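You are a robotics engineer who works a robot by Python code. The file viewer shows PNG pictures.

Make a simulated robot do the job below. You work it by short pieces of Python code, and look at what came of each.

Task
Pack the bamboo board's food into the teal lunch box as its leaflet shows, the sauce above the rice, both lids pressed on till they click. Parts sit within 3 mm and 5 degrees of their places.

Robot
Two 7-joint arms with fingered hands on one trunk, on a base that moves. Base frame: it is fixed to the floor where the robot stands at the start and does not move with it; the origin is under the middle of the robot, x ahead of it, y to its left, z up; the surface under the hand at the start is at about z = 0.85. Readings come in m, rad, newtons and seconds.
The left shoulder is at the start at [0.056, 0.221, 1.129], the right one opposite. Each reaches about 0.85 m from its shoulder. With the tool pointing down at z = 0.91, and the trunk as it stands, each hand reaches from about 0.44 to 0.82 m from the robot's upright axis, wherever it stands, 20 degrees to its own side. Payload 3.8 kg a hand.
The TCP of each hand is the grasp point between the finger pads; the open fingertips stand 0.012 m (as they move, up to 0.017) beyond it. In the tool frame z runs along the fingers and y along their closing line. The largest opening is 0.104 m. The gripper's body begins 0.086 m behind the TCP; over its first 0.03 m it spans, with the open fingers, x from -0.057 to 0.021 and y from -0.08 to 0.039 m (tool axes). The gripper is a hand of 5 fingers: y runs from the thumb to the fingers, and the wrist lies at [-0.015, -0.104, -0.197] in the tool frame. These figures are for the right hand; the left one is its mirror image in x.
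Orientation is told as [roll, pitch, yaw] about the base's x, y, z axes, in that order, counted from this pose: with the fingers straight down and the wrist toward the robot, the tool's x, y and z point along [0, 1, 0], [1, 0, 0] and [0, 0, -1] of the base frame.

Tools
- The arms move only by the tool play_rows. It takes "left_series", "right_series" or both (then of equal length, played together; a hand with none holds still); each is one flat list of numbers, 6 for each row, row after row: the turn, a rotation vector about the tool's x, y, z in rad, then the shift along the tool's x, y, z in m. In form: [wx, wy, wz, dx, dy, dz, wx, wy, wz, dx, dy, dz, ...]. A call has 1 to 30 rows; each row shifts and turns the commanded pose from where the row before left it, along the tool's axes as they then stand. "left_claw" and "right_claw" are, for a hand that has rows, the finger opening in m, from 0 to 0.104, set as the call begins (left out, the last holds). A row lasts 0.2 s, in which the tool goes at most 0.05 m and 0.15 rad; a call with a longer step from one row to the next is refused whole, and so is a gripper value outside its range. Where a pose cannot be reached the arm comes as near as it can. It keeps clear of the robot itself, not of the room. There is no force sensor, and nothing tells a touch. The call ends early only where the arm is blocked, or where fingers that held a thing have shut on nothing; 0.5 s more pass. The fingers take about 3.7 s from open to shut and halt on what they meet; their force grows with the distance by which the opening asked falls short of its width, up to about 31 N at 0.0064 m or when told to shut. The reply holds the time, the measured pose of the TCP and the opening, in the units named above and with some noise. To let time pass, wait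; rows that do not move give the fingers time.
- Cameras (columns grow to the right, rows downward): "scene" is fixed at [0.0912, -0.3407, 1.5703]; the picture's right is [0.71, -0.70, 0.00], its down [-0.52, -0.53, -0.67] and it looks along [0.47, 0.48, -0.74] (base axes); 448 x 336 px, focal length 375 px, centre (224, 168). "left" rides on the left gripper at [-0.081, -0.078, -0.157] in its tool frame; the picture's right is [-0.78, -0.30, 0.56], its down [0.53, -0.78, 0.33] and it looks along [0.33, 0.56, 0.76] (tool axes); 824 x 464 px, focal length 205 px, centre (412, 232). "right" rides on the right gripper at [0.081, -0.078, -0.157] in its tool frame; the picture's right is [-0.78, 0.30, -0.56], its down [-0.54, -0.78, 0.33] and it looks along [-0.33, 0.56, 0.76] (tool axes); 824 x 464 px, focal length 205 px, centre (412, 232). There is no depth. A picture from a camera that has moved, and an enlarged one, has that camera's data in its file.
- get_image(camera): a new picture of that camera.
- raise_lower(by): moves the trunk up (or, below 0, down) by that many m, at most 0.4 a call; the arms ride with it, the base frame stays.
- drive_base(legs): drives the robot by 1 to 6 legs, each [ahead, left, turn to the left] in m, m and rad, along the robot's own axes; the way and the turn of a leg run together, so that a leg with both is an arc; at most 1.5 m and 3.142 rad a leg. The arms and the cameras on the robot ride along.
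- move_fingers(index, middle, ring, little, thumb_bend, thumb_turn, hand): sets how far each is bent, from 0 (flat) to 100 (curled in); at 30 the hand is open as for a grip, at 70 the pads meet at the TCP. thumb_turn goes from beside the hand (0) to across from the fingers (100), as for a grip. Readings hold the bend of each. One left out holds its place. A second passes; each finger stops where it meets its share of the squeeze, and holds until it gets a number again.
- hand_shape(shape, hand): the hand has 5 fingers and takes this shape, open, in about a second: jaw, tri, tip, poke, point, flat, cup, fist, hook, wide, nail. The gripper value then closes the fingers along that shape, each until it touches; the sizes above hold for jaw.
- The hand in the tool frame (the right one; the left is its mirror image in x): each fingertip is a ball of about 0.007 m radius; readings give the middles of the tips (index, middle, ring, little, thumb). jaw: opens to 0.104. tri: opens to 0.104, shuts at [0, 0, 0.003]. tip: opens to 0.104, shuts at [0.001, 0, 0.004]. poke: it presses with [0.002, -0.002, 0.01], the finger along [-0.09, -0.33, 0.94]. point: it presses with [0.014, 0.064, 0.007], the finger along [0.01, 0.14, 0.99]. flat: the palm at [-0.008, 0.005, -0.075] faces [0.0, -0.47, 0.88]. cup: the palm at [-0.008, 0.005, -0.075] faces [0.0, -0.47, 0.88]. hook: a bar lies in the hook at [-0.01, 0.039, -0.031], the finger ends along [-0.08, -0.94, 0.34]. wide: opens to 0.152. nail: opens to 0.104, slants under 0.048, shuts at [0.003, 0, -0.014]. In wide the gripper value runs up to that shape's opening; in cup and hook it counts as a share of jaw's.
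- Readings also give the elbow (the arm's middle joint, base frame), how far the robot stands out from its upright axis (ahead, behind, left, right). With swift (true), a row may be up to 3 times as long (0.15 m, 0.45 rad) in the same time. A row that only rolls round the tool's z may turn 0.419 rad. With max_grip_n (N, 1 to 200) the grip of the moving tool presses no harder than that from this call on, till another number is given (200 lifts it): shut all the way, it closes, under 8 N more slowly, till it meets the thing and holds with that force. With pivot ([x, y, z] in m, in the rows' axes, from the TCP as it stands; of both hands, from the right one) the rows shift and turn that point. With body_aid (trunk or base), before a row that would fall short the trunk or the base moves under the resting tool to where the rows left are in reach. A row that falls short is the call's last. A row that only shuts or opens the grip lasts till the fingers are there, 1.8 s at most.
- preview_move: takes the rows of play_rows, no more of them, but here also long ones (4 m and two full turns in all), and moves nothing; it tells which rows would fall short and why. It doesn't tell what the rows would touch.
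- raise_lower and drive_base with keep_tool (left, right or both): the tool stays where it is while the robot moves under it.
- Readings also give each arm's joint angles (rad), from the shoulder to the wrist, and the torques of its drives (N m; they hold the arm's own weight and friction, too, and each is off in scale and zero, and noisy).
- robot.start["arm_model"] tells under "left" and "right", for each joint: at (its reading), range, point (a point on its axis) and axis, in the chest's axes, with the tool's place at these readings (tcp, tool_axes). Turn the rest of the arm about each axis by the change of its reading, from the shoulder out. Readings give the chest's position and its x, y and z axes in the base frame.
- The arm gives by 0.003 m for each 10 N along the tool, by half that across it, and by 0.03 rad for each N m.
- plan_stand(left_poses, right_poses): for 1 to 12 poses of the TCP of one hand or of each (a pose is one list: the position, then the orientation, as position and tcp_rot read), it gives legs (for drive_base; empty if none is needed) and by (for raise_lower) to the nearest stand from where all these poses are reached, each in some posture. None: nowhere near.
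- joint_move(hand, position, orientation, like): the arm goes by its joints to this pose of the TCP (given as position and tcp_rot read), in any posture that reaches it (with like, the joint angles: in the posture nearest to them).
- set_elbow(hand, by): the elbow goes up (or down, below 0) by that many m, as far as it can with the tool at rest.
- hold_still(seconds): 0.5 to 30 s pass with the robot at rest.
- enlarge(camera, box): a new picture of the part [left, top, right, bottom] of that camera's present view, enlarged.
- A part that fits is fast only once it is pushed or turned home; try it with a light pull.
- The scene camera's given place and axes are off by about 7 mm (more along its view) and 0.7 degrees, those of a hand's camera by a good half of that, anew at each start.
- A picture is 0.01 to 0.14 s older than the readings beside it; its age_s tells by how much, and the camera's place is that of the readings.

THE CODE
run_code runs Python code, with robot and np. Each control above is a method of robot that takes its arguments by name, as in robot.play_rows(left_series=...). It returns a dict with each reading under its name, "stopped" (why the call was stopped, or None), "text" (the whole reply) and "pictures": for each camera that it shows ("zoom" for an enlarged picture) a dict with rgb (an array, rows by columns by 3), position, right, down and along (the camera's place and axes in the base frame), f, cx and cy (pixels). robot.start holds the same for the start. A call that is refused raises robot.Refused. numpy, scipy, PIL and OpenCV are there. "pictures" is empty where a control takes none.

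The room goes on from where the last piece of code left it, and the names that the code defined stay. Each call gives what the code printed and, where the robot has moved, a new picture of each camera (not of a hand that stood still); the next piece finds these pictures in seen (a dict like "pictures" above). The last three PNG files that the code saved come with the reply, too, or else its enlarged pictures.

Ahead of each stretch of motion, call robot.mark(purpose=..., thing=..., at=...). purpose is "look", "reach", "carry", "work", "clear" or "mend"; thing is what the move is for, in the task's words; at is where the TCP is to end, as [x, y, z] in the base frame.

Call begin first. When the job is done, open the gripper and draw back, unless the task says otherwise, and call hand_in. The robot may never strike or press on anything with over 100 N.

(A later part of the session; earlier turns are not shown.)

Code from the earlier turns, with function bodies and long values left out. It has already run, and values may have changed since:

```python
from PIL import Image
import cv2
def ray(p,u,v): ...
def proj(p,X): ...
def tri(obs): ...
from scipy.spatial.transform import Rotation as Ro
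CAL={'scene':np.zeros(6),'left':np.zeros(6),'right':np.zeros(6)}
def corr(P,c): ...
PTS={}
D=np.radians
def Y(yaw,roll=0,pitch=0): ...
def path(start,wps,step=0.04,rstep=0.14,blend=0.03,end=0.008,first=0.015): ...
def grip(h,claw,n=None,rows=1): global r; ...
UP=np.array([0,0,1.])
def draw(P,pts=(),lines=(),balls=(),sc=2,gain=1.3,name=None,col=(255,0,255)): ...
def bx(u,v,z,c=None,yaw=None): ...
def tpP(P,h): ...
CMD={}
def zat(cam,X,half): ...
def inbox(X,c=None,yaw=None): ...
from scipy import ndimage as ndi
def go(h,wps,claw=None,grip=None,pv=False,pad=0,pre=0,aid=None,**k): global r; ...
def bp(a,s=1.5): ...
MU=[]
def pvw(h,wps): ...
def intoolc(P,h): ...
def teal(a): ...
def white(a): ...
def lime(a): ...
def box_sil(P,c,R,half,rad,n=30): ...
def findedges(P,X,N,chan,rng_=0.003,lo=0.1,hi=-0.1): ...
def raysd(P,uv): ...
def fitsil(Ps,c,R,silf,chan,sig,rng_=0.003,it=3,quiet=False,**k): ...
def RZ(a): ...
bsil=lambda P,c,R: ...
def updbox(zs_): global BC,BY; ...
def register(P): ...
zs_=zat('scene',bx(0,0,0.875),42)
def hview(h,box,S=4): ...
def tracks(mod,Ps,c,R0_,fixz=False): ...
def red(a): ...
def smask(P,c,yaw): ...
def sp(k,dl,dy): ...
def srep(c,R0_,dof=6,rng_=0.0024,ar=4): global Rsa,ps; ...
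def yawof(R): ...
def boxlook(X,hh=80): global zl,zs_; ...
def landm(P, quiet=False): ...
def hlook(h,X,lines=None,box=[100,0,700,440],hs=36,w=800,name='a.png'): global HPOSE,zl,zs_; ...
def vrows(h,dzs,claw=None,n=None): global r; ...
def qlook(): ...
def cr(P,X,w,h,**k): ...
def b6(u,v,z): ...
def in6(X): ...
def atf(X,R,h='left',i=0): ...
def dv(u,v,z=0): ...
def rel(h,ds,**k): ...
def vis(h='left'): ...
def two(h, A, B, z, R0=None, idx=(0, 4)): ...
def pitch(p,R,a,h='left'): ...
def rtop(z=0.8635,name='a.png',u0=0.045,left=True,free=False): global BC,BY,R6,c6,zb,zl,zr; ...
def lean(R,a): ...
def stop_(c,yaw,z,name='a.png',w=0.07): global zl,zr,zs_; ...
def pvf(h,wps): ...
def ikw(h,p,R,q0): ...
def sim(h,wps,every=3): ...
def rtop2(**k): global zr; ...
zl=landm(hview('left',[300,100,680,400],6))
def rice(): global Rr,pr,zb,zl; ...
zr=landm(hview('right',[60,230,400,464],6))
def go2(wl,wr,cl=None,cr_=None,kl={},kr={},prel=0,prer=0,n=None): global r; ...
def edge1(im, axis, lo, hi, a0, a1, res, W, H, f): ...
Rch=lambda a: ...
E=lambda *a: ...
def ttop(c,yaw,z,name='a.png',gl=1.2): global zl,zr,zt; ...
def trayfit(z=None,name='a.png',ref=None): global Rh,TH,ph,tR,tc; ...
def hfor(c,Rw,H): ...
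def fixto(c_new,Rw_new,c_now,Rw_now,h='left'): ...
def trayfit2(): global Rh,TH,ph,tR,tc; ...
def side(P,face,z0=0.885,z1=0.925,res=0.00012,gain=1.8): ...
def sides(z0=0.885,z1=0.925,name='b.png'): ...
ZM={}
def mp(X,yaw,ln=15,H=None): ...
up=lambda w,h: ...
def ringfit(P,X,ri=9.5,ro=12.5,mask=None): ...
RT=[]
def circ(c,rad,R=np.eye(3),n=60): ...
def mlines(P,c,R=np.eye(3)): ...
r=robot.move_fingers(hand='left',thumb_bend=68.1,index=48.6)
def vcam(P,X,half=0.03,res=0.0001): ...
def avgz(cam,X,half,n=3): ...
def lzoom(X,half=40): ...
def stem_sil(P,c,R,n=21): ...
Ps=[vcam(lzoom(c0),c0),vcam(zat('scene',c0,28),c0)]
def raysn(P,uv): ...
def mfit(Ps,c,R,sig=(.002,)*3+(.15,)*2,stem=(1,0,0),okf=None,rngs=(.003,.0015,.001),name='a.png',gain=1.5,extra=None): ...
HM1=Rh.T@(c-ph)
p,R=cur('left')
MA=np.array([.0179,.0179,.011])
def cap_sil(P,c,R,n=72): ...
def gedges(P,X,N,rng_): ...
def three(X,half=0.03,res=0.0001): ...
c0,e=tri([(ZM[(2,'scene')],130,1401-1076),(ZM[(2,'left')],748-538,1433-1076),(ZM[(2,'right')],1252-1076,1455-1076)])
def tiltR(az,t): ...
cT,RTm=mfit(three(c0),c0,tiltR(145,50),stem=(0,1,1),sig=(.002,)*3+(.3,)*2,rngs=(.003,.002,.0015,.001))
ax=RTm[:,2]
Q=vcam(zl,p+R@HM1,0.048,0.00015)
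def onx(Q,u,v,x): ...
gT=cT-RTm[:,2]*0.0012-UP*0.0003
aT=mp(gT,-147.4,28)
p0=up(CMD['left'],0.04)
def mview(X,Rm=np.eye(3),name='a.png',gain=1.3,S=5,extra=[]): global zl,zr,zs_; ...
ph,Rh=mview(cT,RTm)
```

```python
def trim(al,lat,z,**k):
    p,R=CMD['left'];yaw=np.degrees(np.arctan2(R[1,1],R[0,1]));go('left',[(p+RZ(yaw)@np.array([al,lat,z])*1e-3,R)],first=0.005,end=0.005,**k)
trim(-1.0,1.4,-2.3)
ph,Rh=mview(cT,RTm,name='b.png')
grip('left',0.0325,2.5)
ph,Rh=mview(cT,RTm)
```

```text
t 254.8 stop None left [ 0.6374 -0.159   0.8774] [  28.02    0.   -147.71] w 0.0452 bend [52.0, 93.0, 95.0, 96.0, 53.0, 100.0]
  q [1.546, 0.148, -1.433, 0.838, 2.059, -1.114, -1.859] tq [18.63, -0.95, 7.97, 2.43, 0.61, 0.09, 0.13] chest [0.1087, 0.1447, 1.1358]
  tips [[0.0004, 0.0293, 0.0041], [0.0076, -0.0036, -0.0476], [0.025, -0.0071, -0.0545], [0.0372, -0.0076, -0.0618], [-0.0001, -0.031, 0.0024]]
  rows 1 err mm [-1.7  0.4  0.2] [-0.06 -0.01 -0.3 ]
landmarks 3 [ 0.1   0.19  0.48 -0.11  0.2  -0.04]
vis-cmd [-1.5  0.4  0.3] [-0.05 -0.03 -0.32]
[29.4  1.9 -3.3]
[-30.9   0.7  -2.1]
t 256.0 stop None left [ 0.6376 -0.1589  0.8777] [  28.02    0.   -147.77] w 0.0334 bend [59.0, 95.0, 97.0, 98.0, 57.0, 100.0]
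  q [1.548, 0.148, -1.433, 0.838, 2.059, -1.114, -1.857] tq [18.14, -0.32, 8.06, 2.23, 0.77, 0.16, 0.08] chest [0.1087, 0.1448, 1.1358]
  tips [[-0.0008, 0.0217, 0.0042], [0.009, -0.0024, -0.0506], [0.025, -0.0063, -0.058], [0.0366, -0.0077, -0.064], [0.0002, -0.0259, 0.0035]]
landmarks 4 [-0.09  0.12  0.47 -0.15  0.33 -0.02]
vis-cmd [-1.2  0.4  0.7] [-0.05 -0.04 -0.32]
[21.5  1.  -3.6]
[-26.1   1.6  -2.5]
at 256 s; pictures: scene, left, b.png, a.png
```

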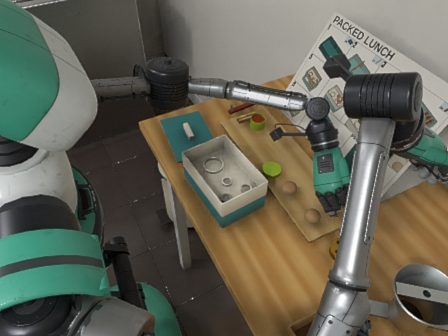

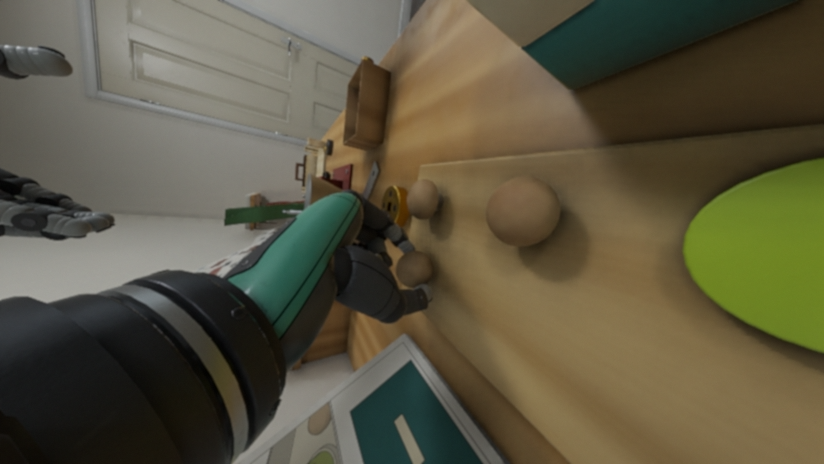

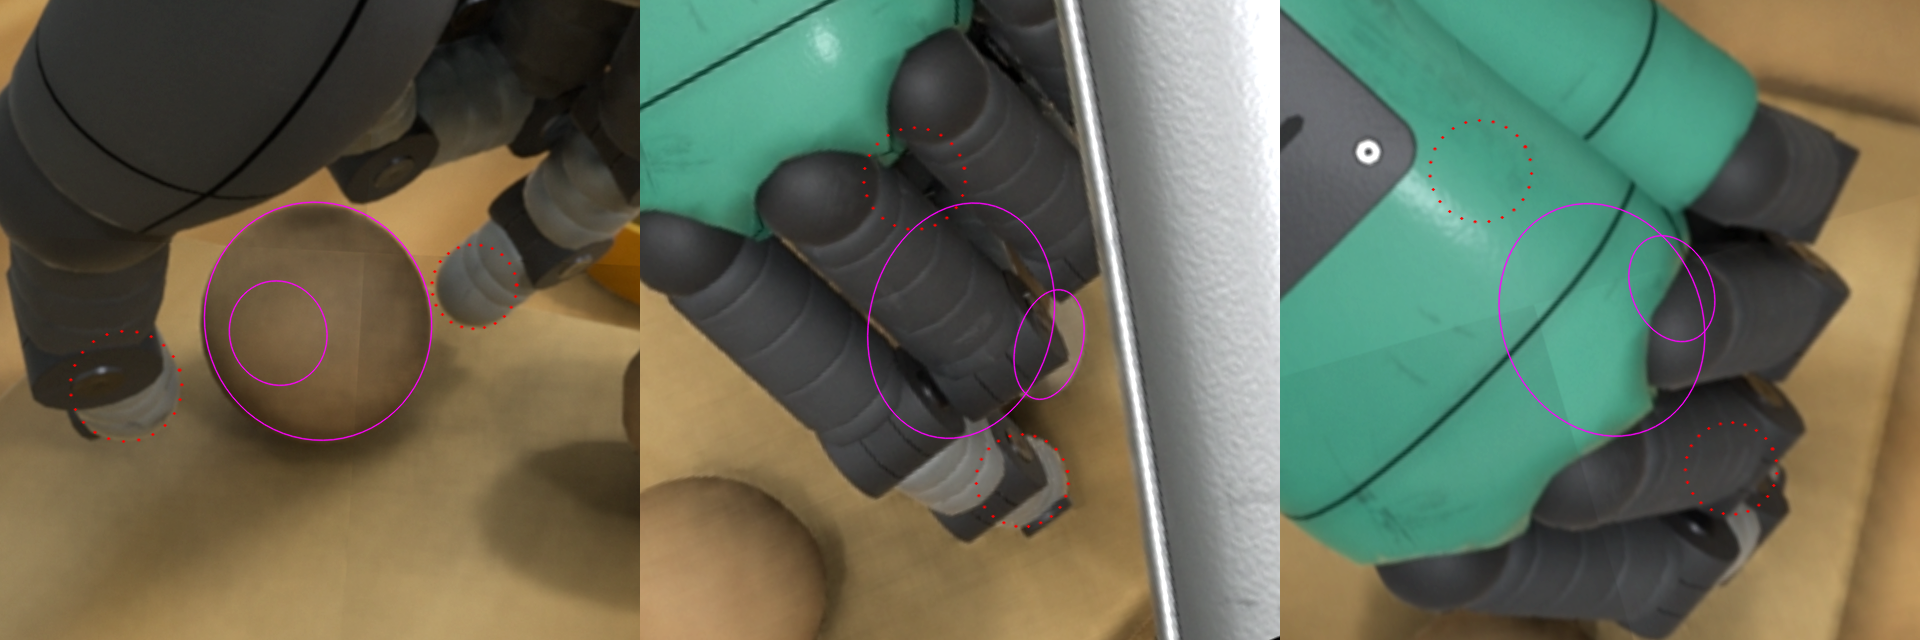

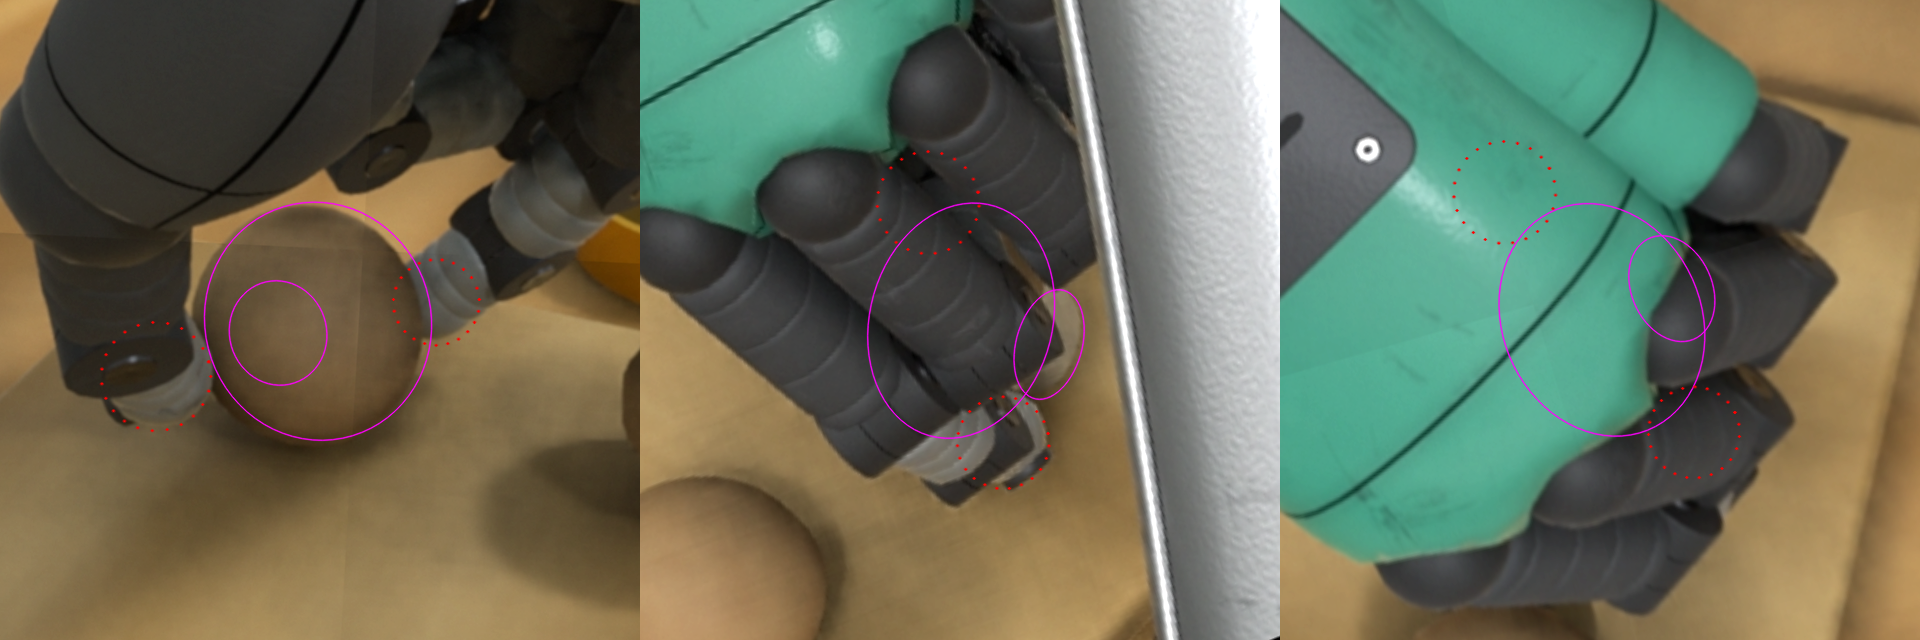

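```python
Lp=np.array([PTS['p%02d'%i] for i in range(17)]);Lc=Lp.mean(0);Ln=np.linalg.svd(Lp-Lc)[2][2];Ln*=-np.sign(Ln[0])
cg=cT+RZ(-147.7)@np.array([-0.0017,0,-0.0004]);HG=(Rh.T@(cg-ph),Rh.T@RTm[:,2]);print(HG)
w1=up(CMD['left'],0.014);w2=mp([0.625,-0.115,0.925],-80,-27,H=HG[0])
for p_,R_ in path(CMD['left'],[w1,w2])[::3]: print([round(float((p_+R_@np.array(q)-Lc)@Ln),3) for q in ([0.015,-0.104,-0.197],[0.058,0.04,-0.08],[0.058,-0.04,-0.13])])
b=mp(RT[1]+UP*0.01,-58,-27,H=HG[0])
robot.mark(purpose="carry",thing="mushroom",at=[float(x) for x in b[0]])
go('left',[w1,w2],first=0.005,end=0.01,blend=0.008,rstep=0.13)
def held(name='a.png',stem=(0,1,0),sig=(.001,)*3+(.1,)*2,extra=None,use=(0,1,2),okf=None,rngs=(.003,.0015,.001),half=0.03):
    global zl,zr,ph,Rh,Ps
    zr=landm(hview('right',[0,100,450,464],4),True);zl=landm(hview('left',[100,0,760,464],3))
    ph,Rh=tpP(corr(zl,-CAL['left']),'left');print('vis-cmd',((ph-CMD['left'][0])*1000).round(1))
    c0=ph+Rh@HG[0];a=Rh@HG[1];R0=tiltR(np.degrees(np.arctan2(a[1],a[0])),np.degrees(np.arccos(a[2])))
    Ps=three(c0,half,half/300)
    c,Rm=mfit([Ps[i] for i in use],c0,R0,stem=[stem[i] for i in use],sig=sig,name=name,extra=extra,okf=okf,rngs=rngs)
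    print('in hand',(Rh.T@(c-ph)*1000).round(1),(Rh.T@Rm[:,2]).round(3),'cap',inbox(c).round(1),'stem',inbox(c-Rm[:,2]*0.017).round(1))
    return c,Rm
c,Rm=held()
```

```text
(array([-0.0002, -0.0015,  0.0009]), array([-0.4465,  0.0044, -0.8948]))
[0.178, 0.153, 0.147]
[0.186, 0.146, 0.144]
[0.186, 0.119, 0.129]
[0.186, 0.095, 0.118]
[0.187, 0.078, 0.115]
t 259.2 stop None left [ 0.6244 -0.1176  0.9283] [-27.1   -0.17 -79.93] w 0.0325 bend [58.0, 94.0, 96.0, 97.0, 55.0, 100.0]
  q [1.674, 0.272, -1.567, 0.915, 2.211, -1.084, -0.391] tq [17.85, -0.26, 8.47, 1.64, 0.72, 0.34, 0.04] chest [0.1086, 0.1449, 1.1361]
  tips [[0.0001, 0.0221, 0.0037], [0.0089, -0.0045, -0.049], [0.0254, -0.0071, -0.057], [0.0359, -0.0082, -0.0631], [0.0002, -0.0259, 0.0035]]
  rows 14 err mm [-0.8 -0.7  2.4] [-0.19  0.05  0.1 ]
landmarks 9 [-0.31 -0.11  0.29  0.04  0.19 -0.27]
vis-cmd [-0.8 -0.3  2.5]
dx [ 0.  -0.  -0.2] axis [-0.044  0.036  0.998] tilt 3.3 med 0.11
in hand [-0.1 -1.5  1. ] [-0.488 -0.041 -0.872] cap [148.2 160.  927.4] stem [148.7 160.8 910.4]
at 259 s; pictures: scene, left, a.png
```

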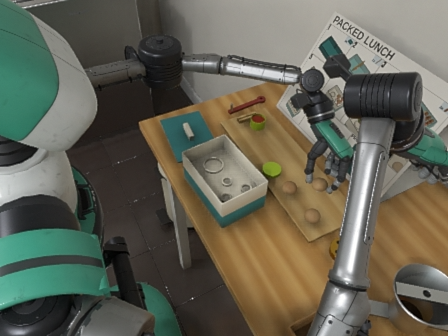

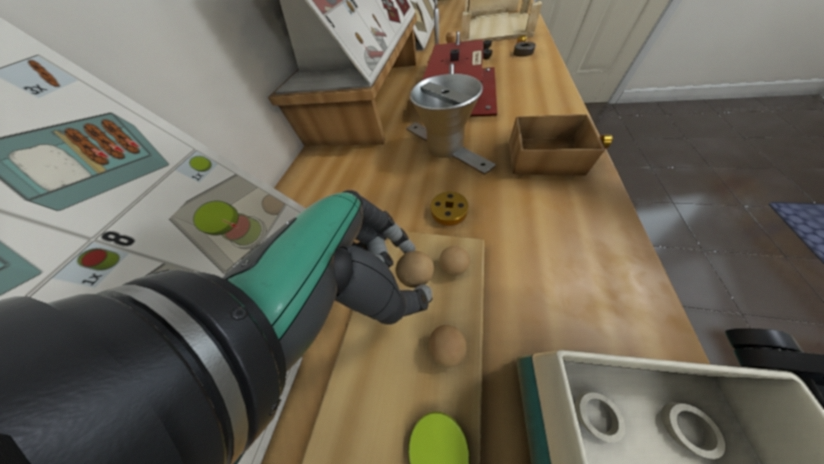

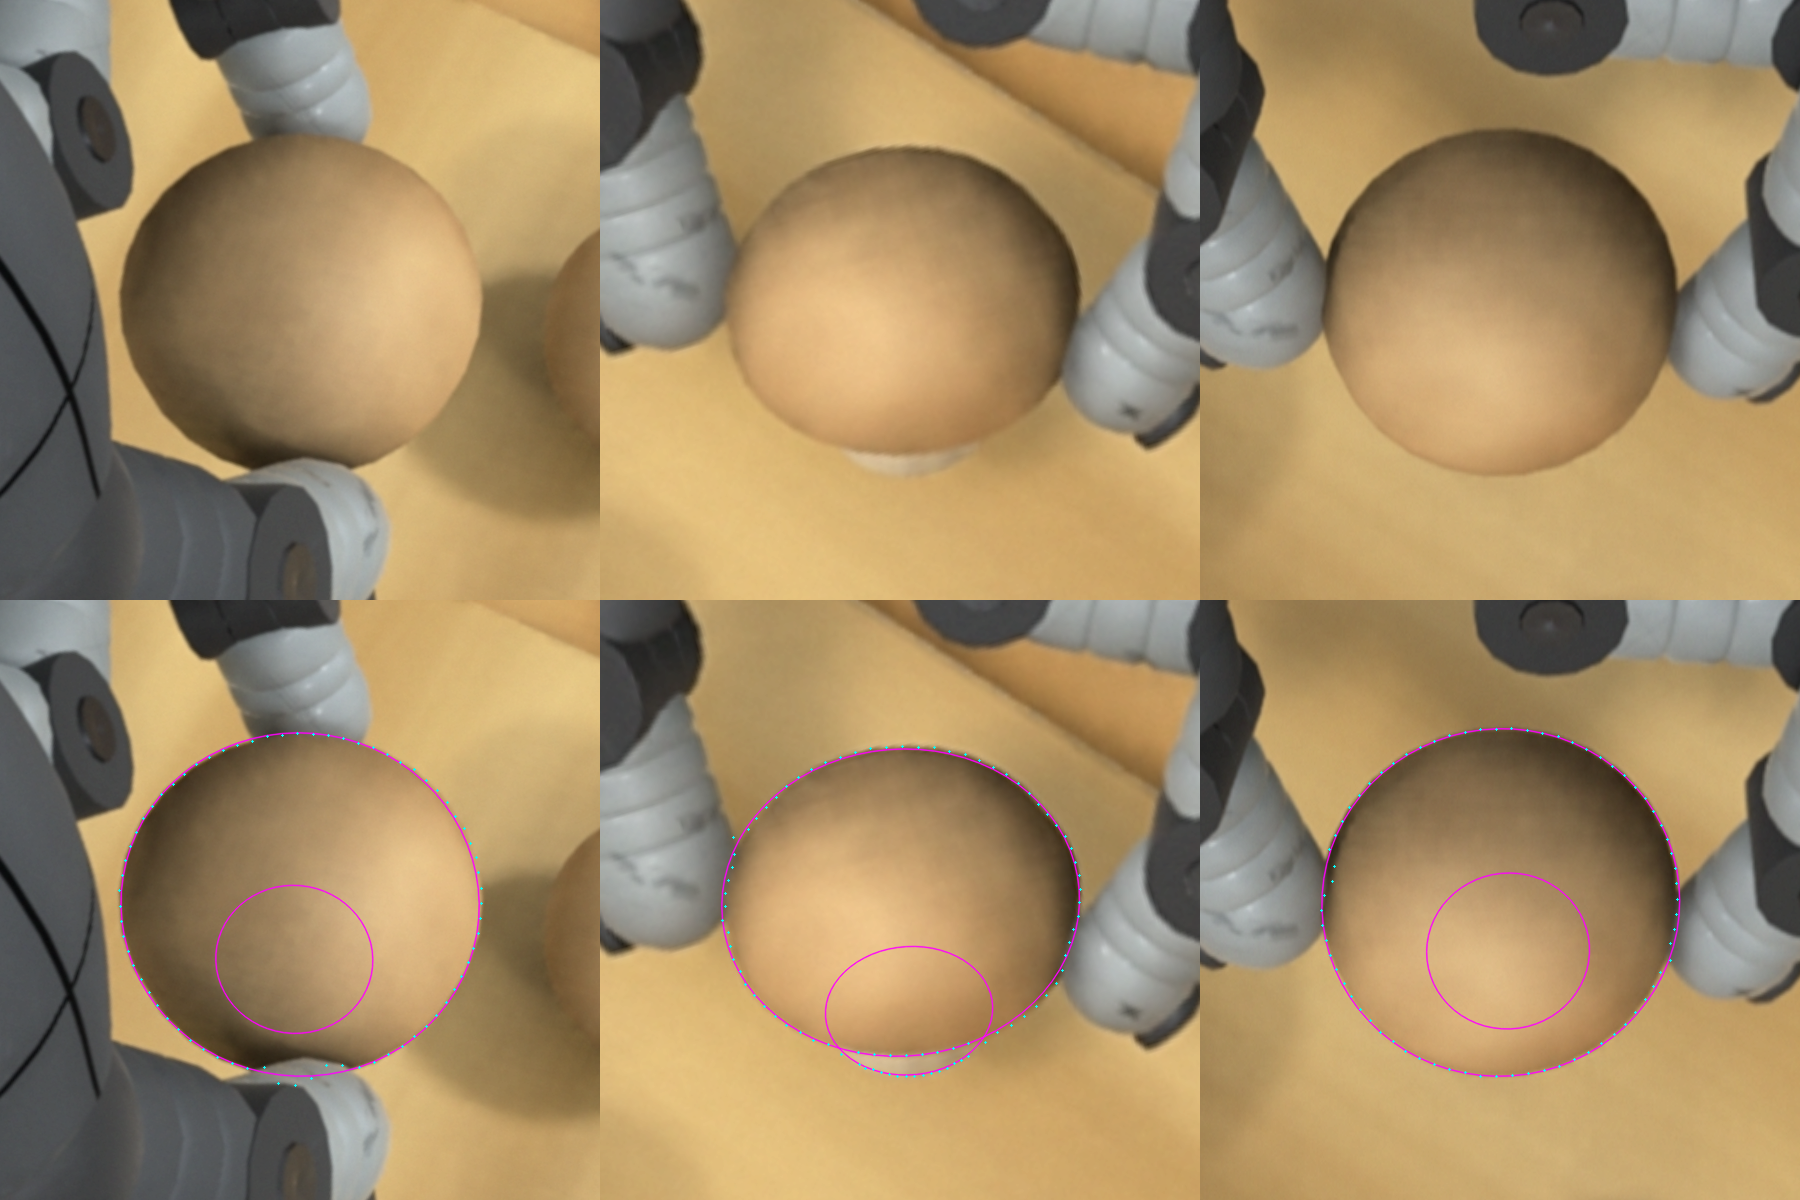

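```python
def setHG(c,Rm):
    global HG;HG=(Rh.T@(c-ph),Rh.T@Rm[:,2])
def mpose(X,yaw,ln):
    R=lean(Y(yaw),ln);a=R@HG[1];w=np.cross(a,UP);R=Ro.from_rotvec(w/np.linalg.norm(w)*np.arccos(a[2])).as_matrix()@R
    return np.array(X)-R@HG[0],R
setHG(c,Rm)
b=mpose(RT[1]+UP*0.010,-60,-28)
go('left',[mpose(bx(0.108,0.08,0.980),-68,-28),up(b,0.06),up(b,0.014)],blend=0.025,first=0.012,end=0.006,step=0.035)
rg=[circ(RT[1],0.0095)]
c,Rm=held(extra=rg,half=0.04);print(inbox(RT[1]))
```

```text
t 262.0 stop None left [0.467  0.0178 0.9318] [-29.11   2.46 -60.22] w 0.0325 bend [58.0, 94.0, 96.0, 97.0, 55.0, 100.0]
  q [1.965, 0.99, -1.916, 2.194, 1.684, -0.618, 0.646] tq [11.5, -0.05, 9.13, 0.78, 0.0, 0.76, 0.0] chest [0.1081, 0.1458, 1.1377]
  tips [[0.0001, 0.0221, 0.0037], [0.0089, -0.0045, -0.049], [0.0254, -0.0071, -0.057], [0.0359, -0.0082, -0.0631], [0.0002, -0.0259, 0.0035]]
  rows 12 err mm [ 0.5  1.8 -0.3] [ 0.13 -0.06 -0.23]
landmarks 16 [-0.16  1.1   1.48  0.53 -0.3   0.09]
vis-cmd [-0.1  1.4 -0.3]
dx [-0.1 -0.2 -0.1] axis [-0.007 -0.017  1.   ] tilt 1.1 med 0.14
in hand [-0.2 -1.4  1.2] [-0.499 -0.031 -0.866] cap [ 55.1 -26.  930.7] stem [ 54.8 -25.9 913.7]
[ 56.338  -25.5106 907.026 ]
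at 262 s; pictures: scene, left, a.png
```

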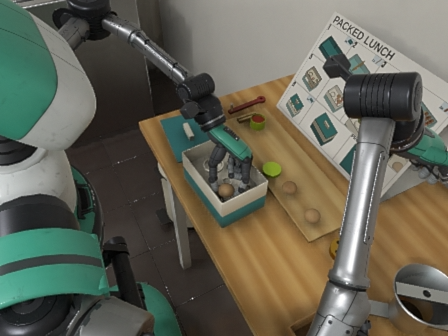

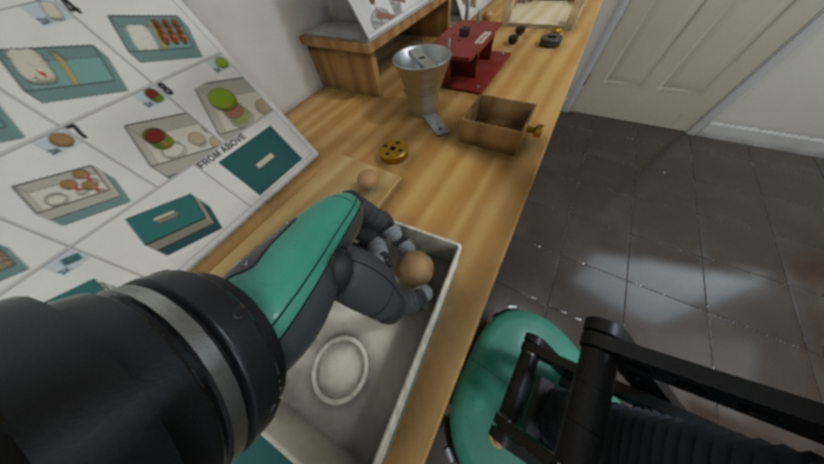

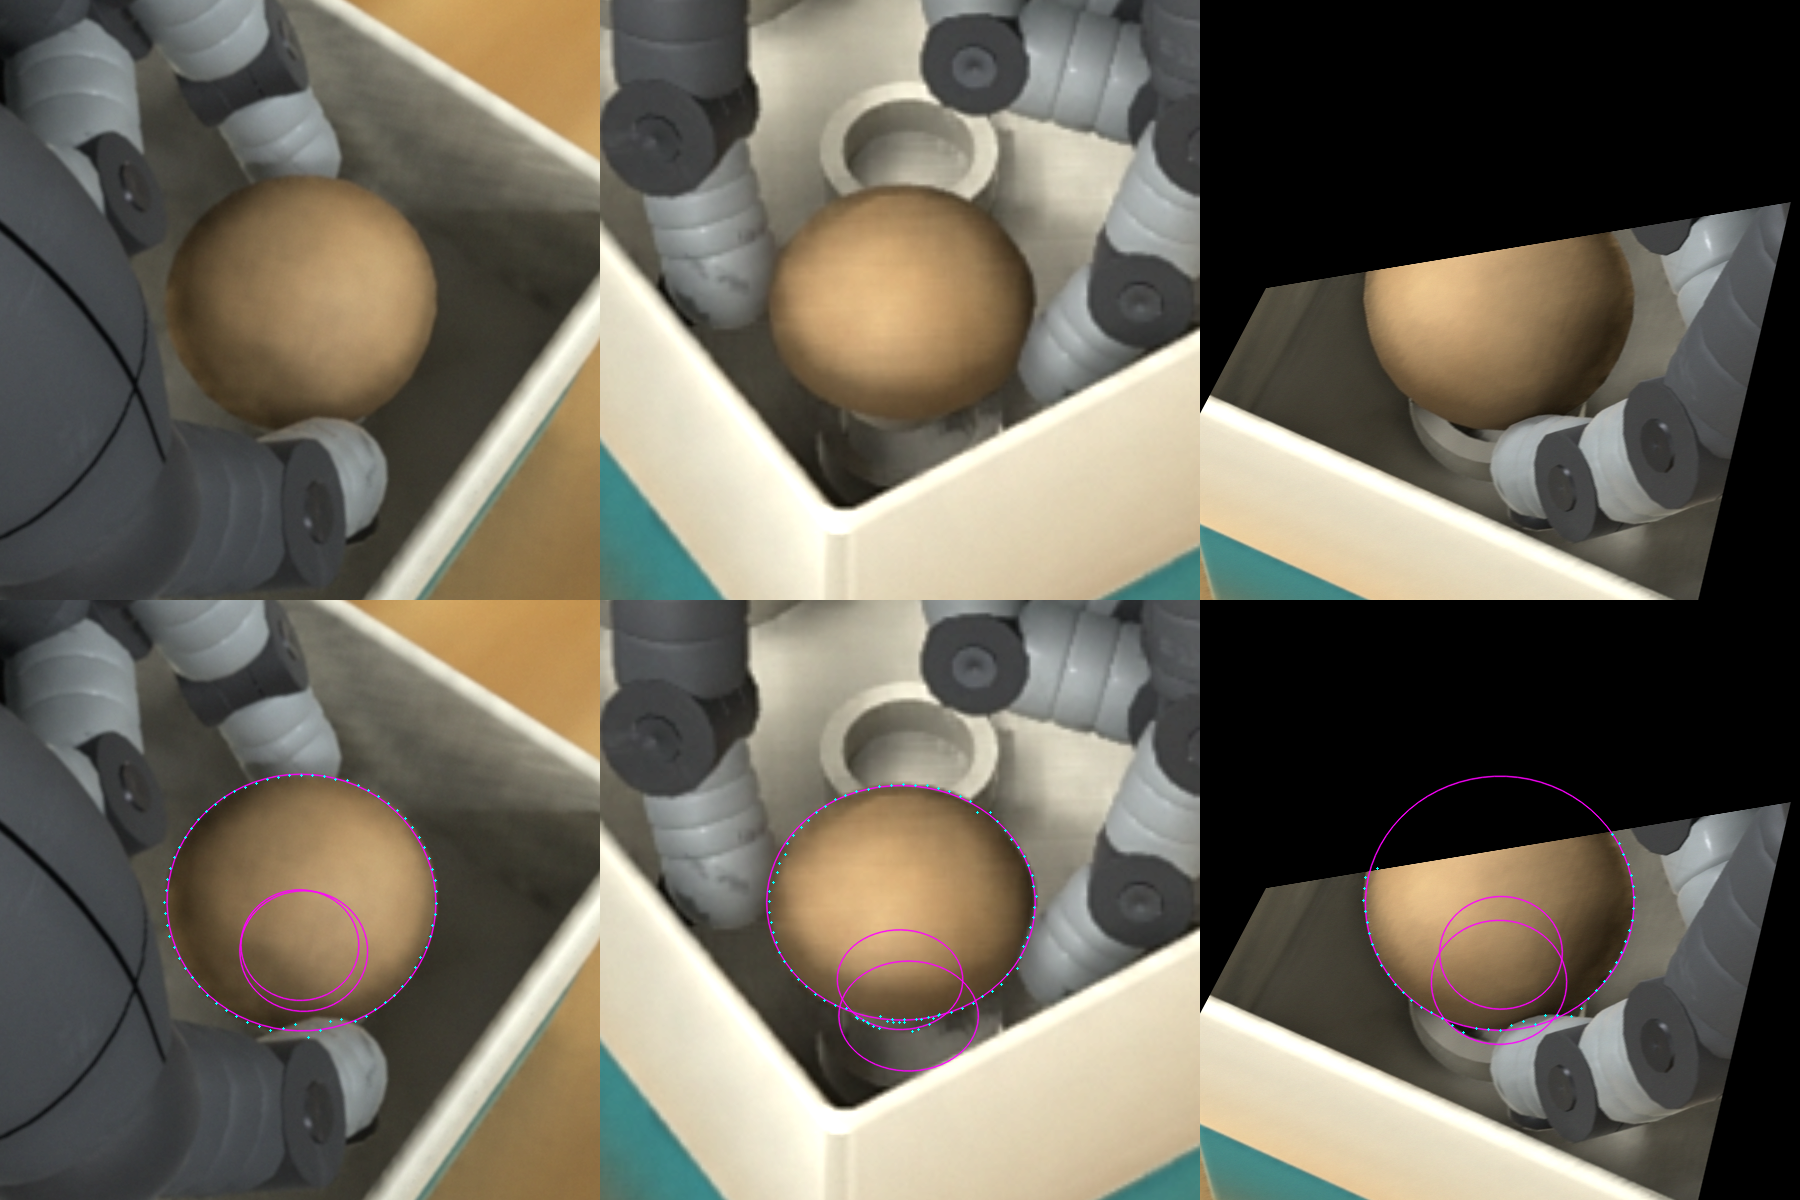

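```python
rel('left',[(1.3,0.4,-5.3)],first=0.005,end=0.004)
c,Rm=held(extra=rg,half=0.04,sig=(.001,)*3+(.03,)*2)
```

```text
t 262.9 stop None left [0.4657 0.0153 0.9274] [-29.11   2.46 -60.33] w 0.0325 bend [58.0, 94.0, 96.0, 97.0, 55.0, 100.0]
  q [2.0, 0.976, -1.955, 2.192, 1.688, -0.593, 0.651] tq [10.88, -1.82, 8.98, 0.64, 0.05, 0.75, -0.05] chest [0.1091, 0.1466, 1.1341]
  tips [[0.0001, 0.0221, 0.0037], [0.0089, -0.0045, -0.049], [0.0254, -0.0071, -0.057], [0.0359, -0.0082, -0.0631], [0.0002, -0.0259, 0.0035]]
  rows 2 err mm [-0.6  0.8  0.5] [ 0.16 -0.08 -0.29]
landmarks 16 [-0.28 -0.46 -0.12 -0.39  0.05  0.36]
vis-cmd [-0.2  0.8  0.2]
dx [ 0.1 -0.1 -0.2] axis [-0.004 -0.001  1.   ] tilt 0.2 med 0.15
in hand [ 0.  -1.4  1.1] [-0.489 -0.044 -0.871] cap [ 56.9 -25.3 925.7] stem [ 56.9 -25.3 908.7]
at 263 s; pictures: scene, left, a.png
```

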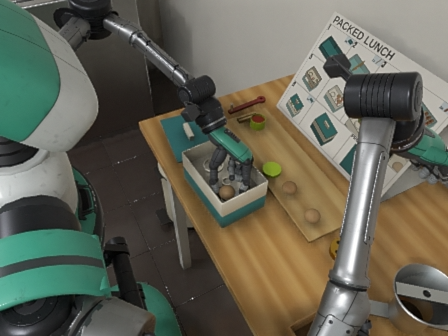

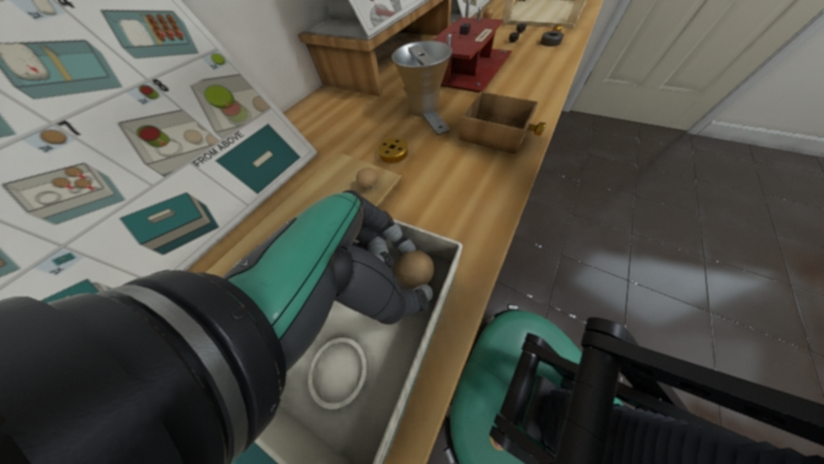

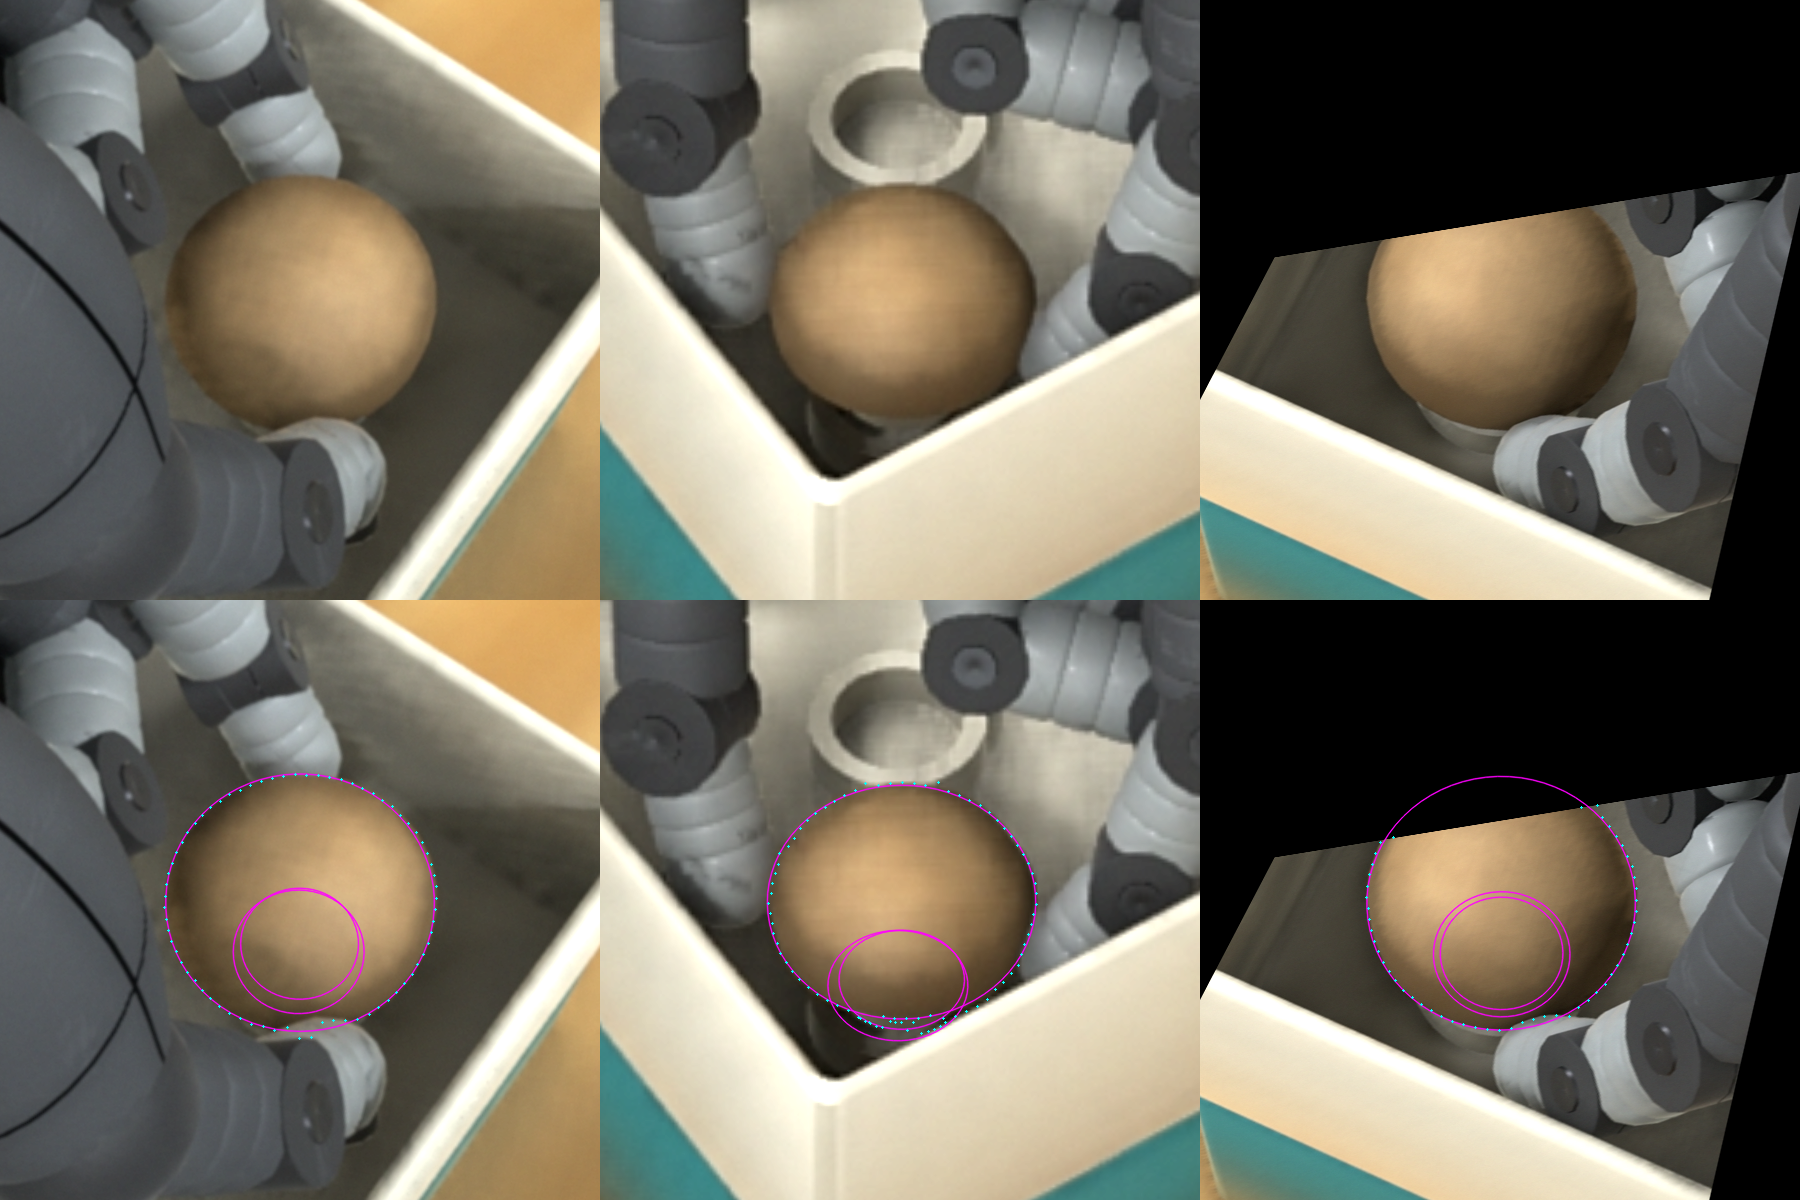

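```python
rel('left',[(-0.5,-0.1,-1.2),(0,0,-5.8)],first=0.003,end=0.003,blend=0.0005)
c,Rm=held(extra=rg,half=0.04,sig=(.001,)*3+(.05,)*2,stem=(0,0,0))
```

```text
t 263.8 stop None left [0.4671 0.0147 0.9208] [-29.11   2.46 -60.33] w 0.0325 bend [58.0, 94.0, 96.0, 97.0, 55.0, 100.0]
  q [1.984, 0.97, -1.963, 2.187, 1.67, -0.581, 0.654] tq [11.41, -0.13, 8.93, 0.91, 0.15, 0.66, -0.02] chest [0.1092, 0.1465, 1.1341]
  tips [[0.0001, 0.0221, 0.0037], [0.0089, -0.0045, -0.049], [0.0254, -0.0071, -0.057], [0.0359, -0.0082, -0.0631], [0.0002, -0.0259, 0.0035]]
  rows 3 err mm [0.9 0.4 1.1] [ 0.24 -0.05 -0.34]
landmarks 16 [0.46 0.84 0.18 0.41 0.07 0.47]
vis-cmd [0.4 0.  0.6]
dx [-0.2 -0.3 -0.7] axis [-0.025 -0.002  1.   ] tilt 1.5 med 0.19
in hand [-0.  -1.3  1.7] [-0.506 -0.054 -0.861] cap [ 57.3 -24.9 918.7] stem [ 57.2 -24.5 901.7]
at 264 s; pictures: scene, left, a.png
```

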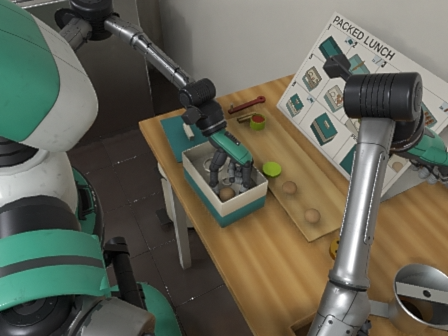

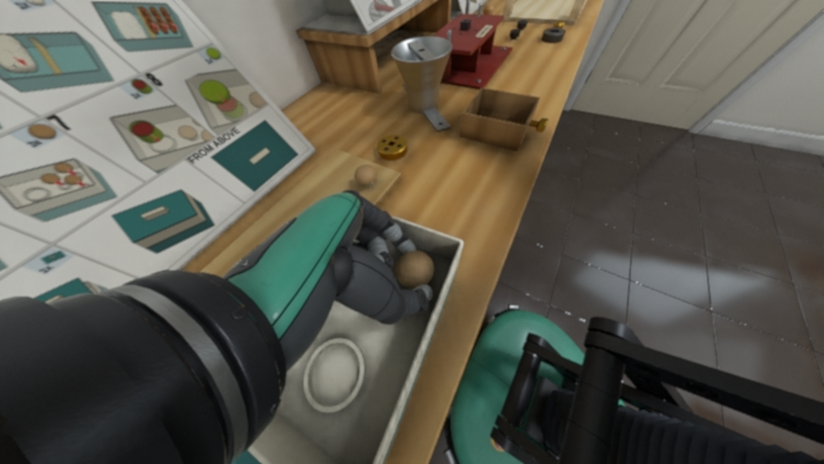

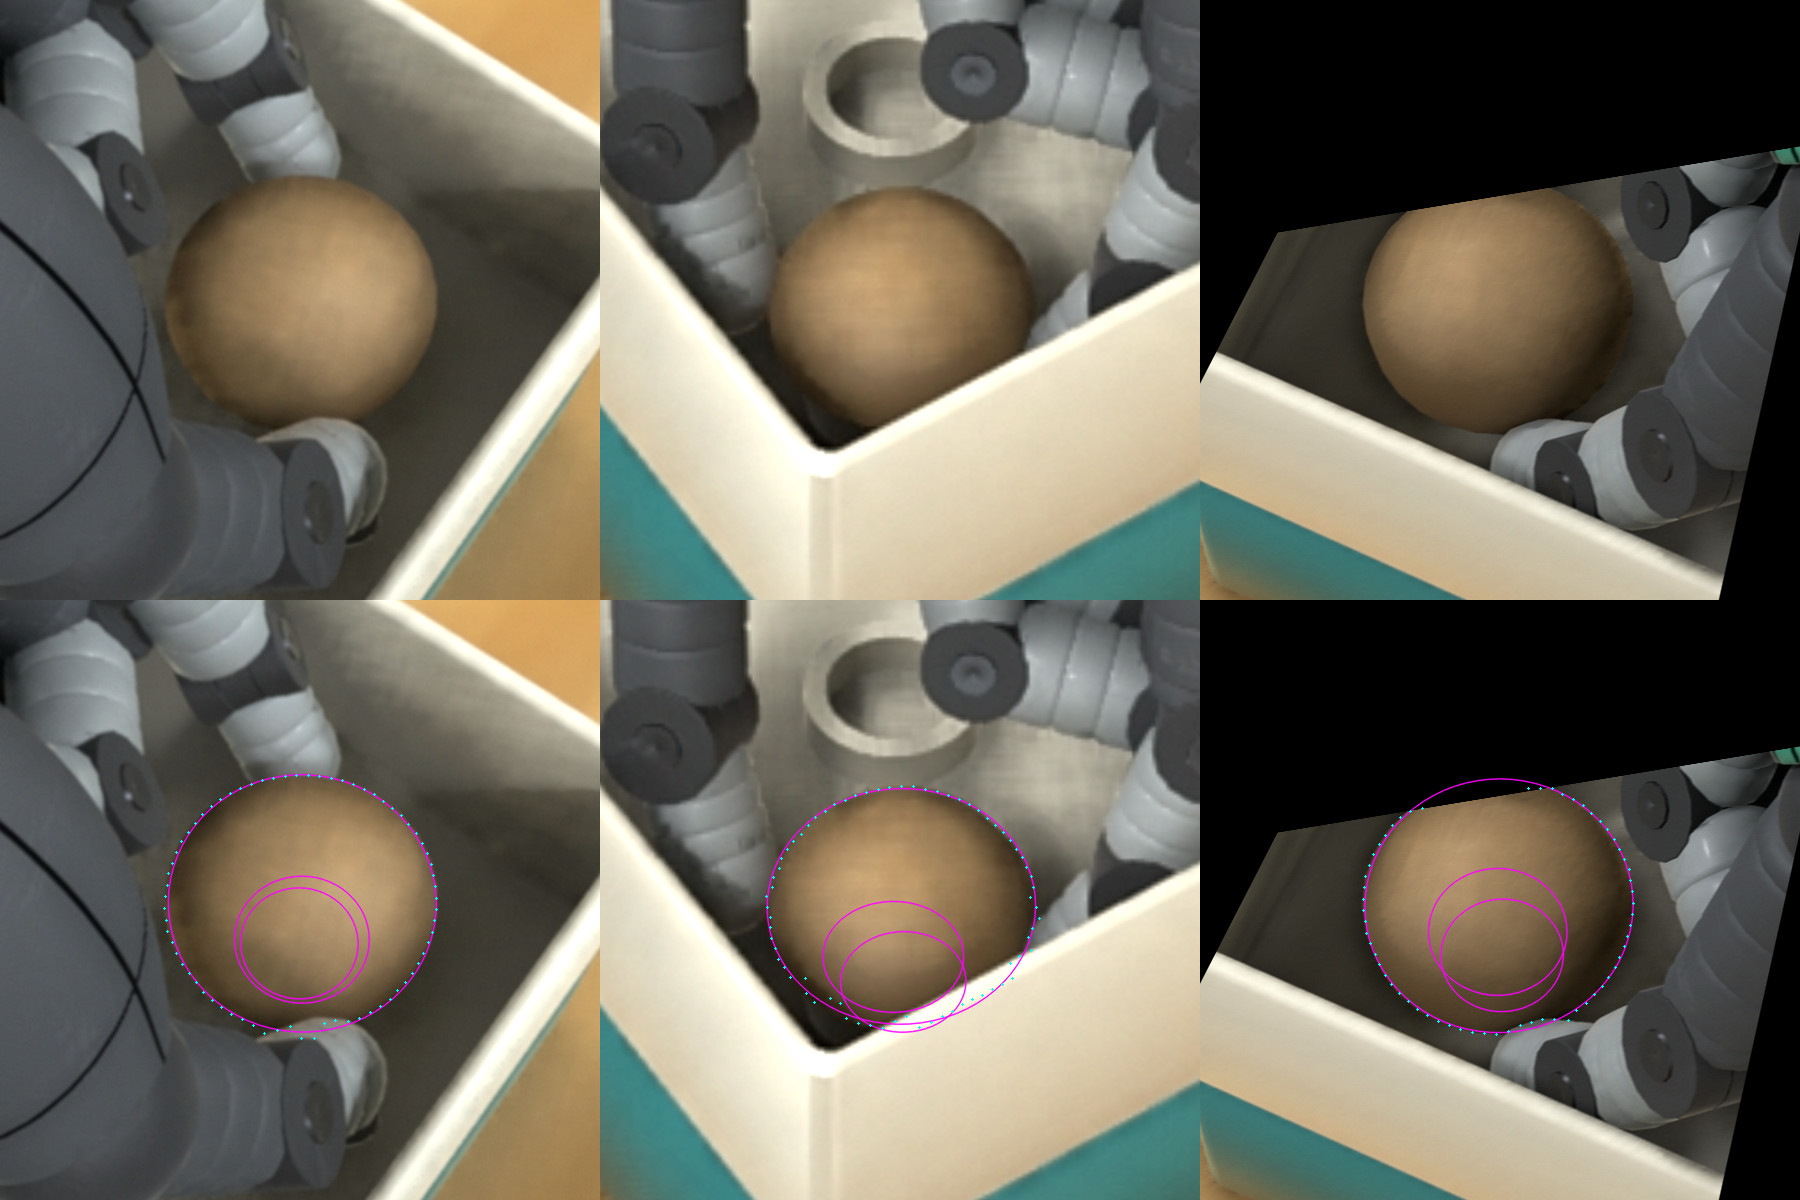

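```python
rel('left',[(-0.8,-0.4,-0.8)],first=0.003,end=0.003)
p,R=CMD['left'];tgt=p-R[:,2]*0.02+UP*0.025
robot.mark(purpose="clear",thing="mushroom",at=[float(x) for x in tgt])
grip('left',0.040,10)
go('left',[(p-R[:,2]*0.02,R),(tgt,R)],first=0.006,end=0.015,blend=0.008)
def look(X,Rm=np.eye(3),name='a.png',use=(0,1,2),stem=(0,0,0),sig=(.002,)*3+(.1,)*2,half=0.04,extra=None,okf=None):
    global zl,zr,Ps
    zr=landm(hview('right',[0,100,450,464],4),True);zl=landm(hview('left',[100,0,760,464],3))
    Ps=three(X,half,half/300);c,R_=mfit([Ps[i] for i in use],X,Rm,stem=[stem[i] for i in use],sig=sig,name=name,extra=extra,okf=okf);print(inbox(c).round(1));return c,R_
c,Rm=look(RT[1]+UP*0.011)
```

```text
t 264.3 stop None left [0.4666 0.0156 0.9186] [-29.11   2.46 -60.33] w 0.0325 bend [58.0, 94.0, 96.0, 97.0, 55.0, 100.0]
  q [1.983, 0.972, -1.965, 2.19, 1.665, -0.578, 0.654] tq [10.89, -1.39, 8.9, 0.93, 0.01, 0.6, -0.01] chest [0.1091, 0.1465, 1.1341]
  tips [[0.0001, 0.0221, 0.0037], [0.0089, -0.0045, -0.049], [0.0254, -0.0071, -0.057], [0.0359, -0.0082, -0.0631], [0.0002, -0.0259, 0.0035]]
  rows 1 err mm [ 0.5  0.2 -0.7] [ 0.18 -0.02 -0.31]
t 265.7 stop None left [0.4666 0.0157 0.9186] [-29.11   2.46 -60.33] w 0.0416 bend [54.0, 93.0, 96.0, 97.0, 54.0, 100.0]
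  q [1.983, 0.972, -1.965, 2.19, 1.665, -0.578, 0.656] tq [11.75, -0.67, 8.88, 0.98, 0.05, 0.73, 0.0] chest [0.1091, 0.1466, 1.1341]
  tips [[-0.0002, 0.0278, 0.003], [0.0081, -0.0041, -0.0478], [0.0238, -0.0066, -0.0558], [0.0356, -0.0083, -0.0626], [0.0001, -0.0285, 0.0029]]
t 267.1 stop None left [0.4751 0.0202 0.9611] [-28.99   2.41 -60.33] w 0.0392 bend [54.0, 93.0, 95.0, 96.0, 54.0, 100.0]
  q [2.028, 1.009, -1.878, 2.18, 1.796, -0.682, 0.593] tq [11.44, -1.54, 9.2, 0.17, 0.11, 0.59, -0.03] chest [0.1091, 0.1467, 1.1341]
  tips [[-0.0002, 0.0278, 0.003], [0.0084, -0.0032, -0.0477], [0.0238, -0.0075, -0.0552], [0.0372, -0.008, -0.061], [0.0001, -0.0285, 0.0029]]
  rows 5 err mm [ 0.2  0.6 -0. ] [ 0.2  -0.16 -0.27]
landmarks 17 [ 0.62  0.03 -0.23  0.05 -0.17 -0.02]
dx [-0.  -0.8 -0.2] axis [-0.035 -0.03   0.999] tilt 2.6 med 0.13
[ 57.1 -25.3 917.8]
at 267 s; pictures: scene, left, a.png
```

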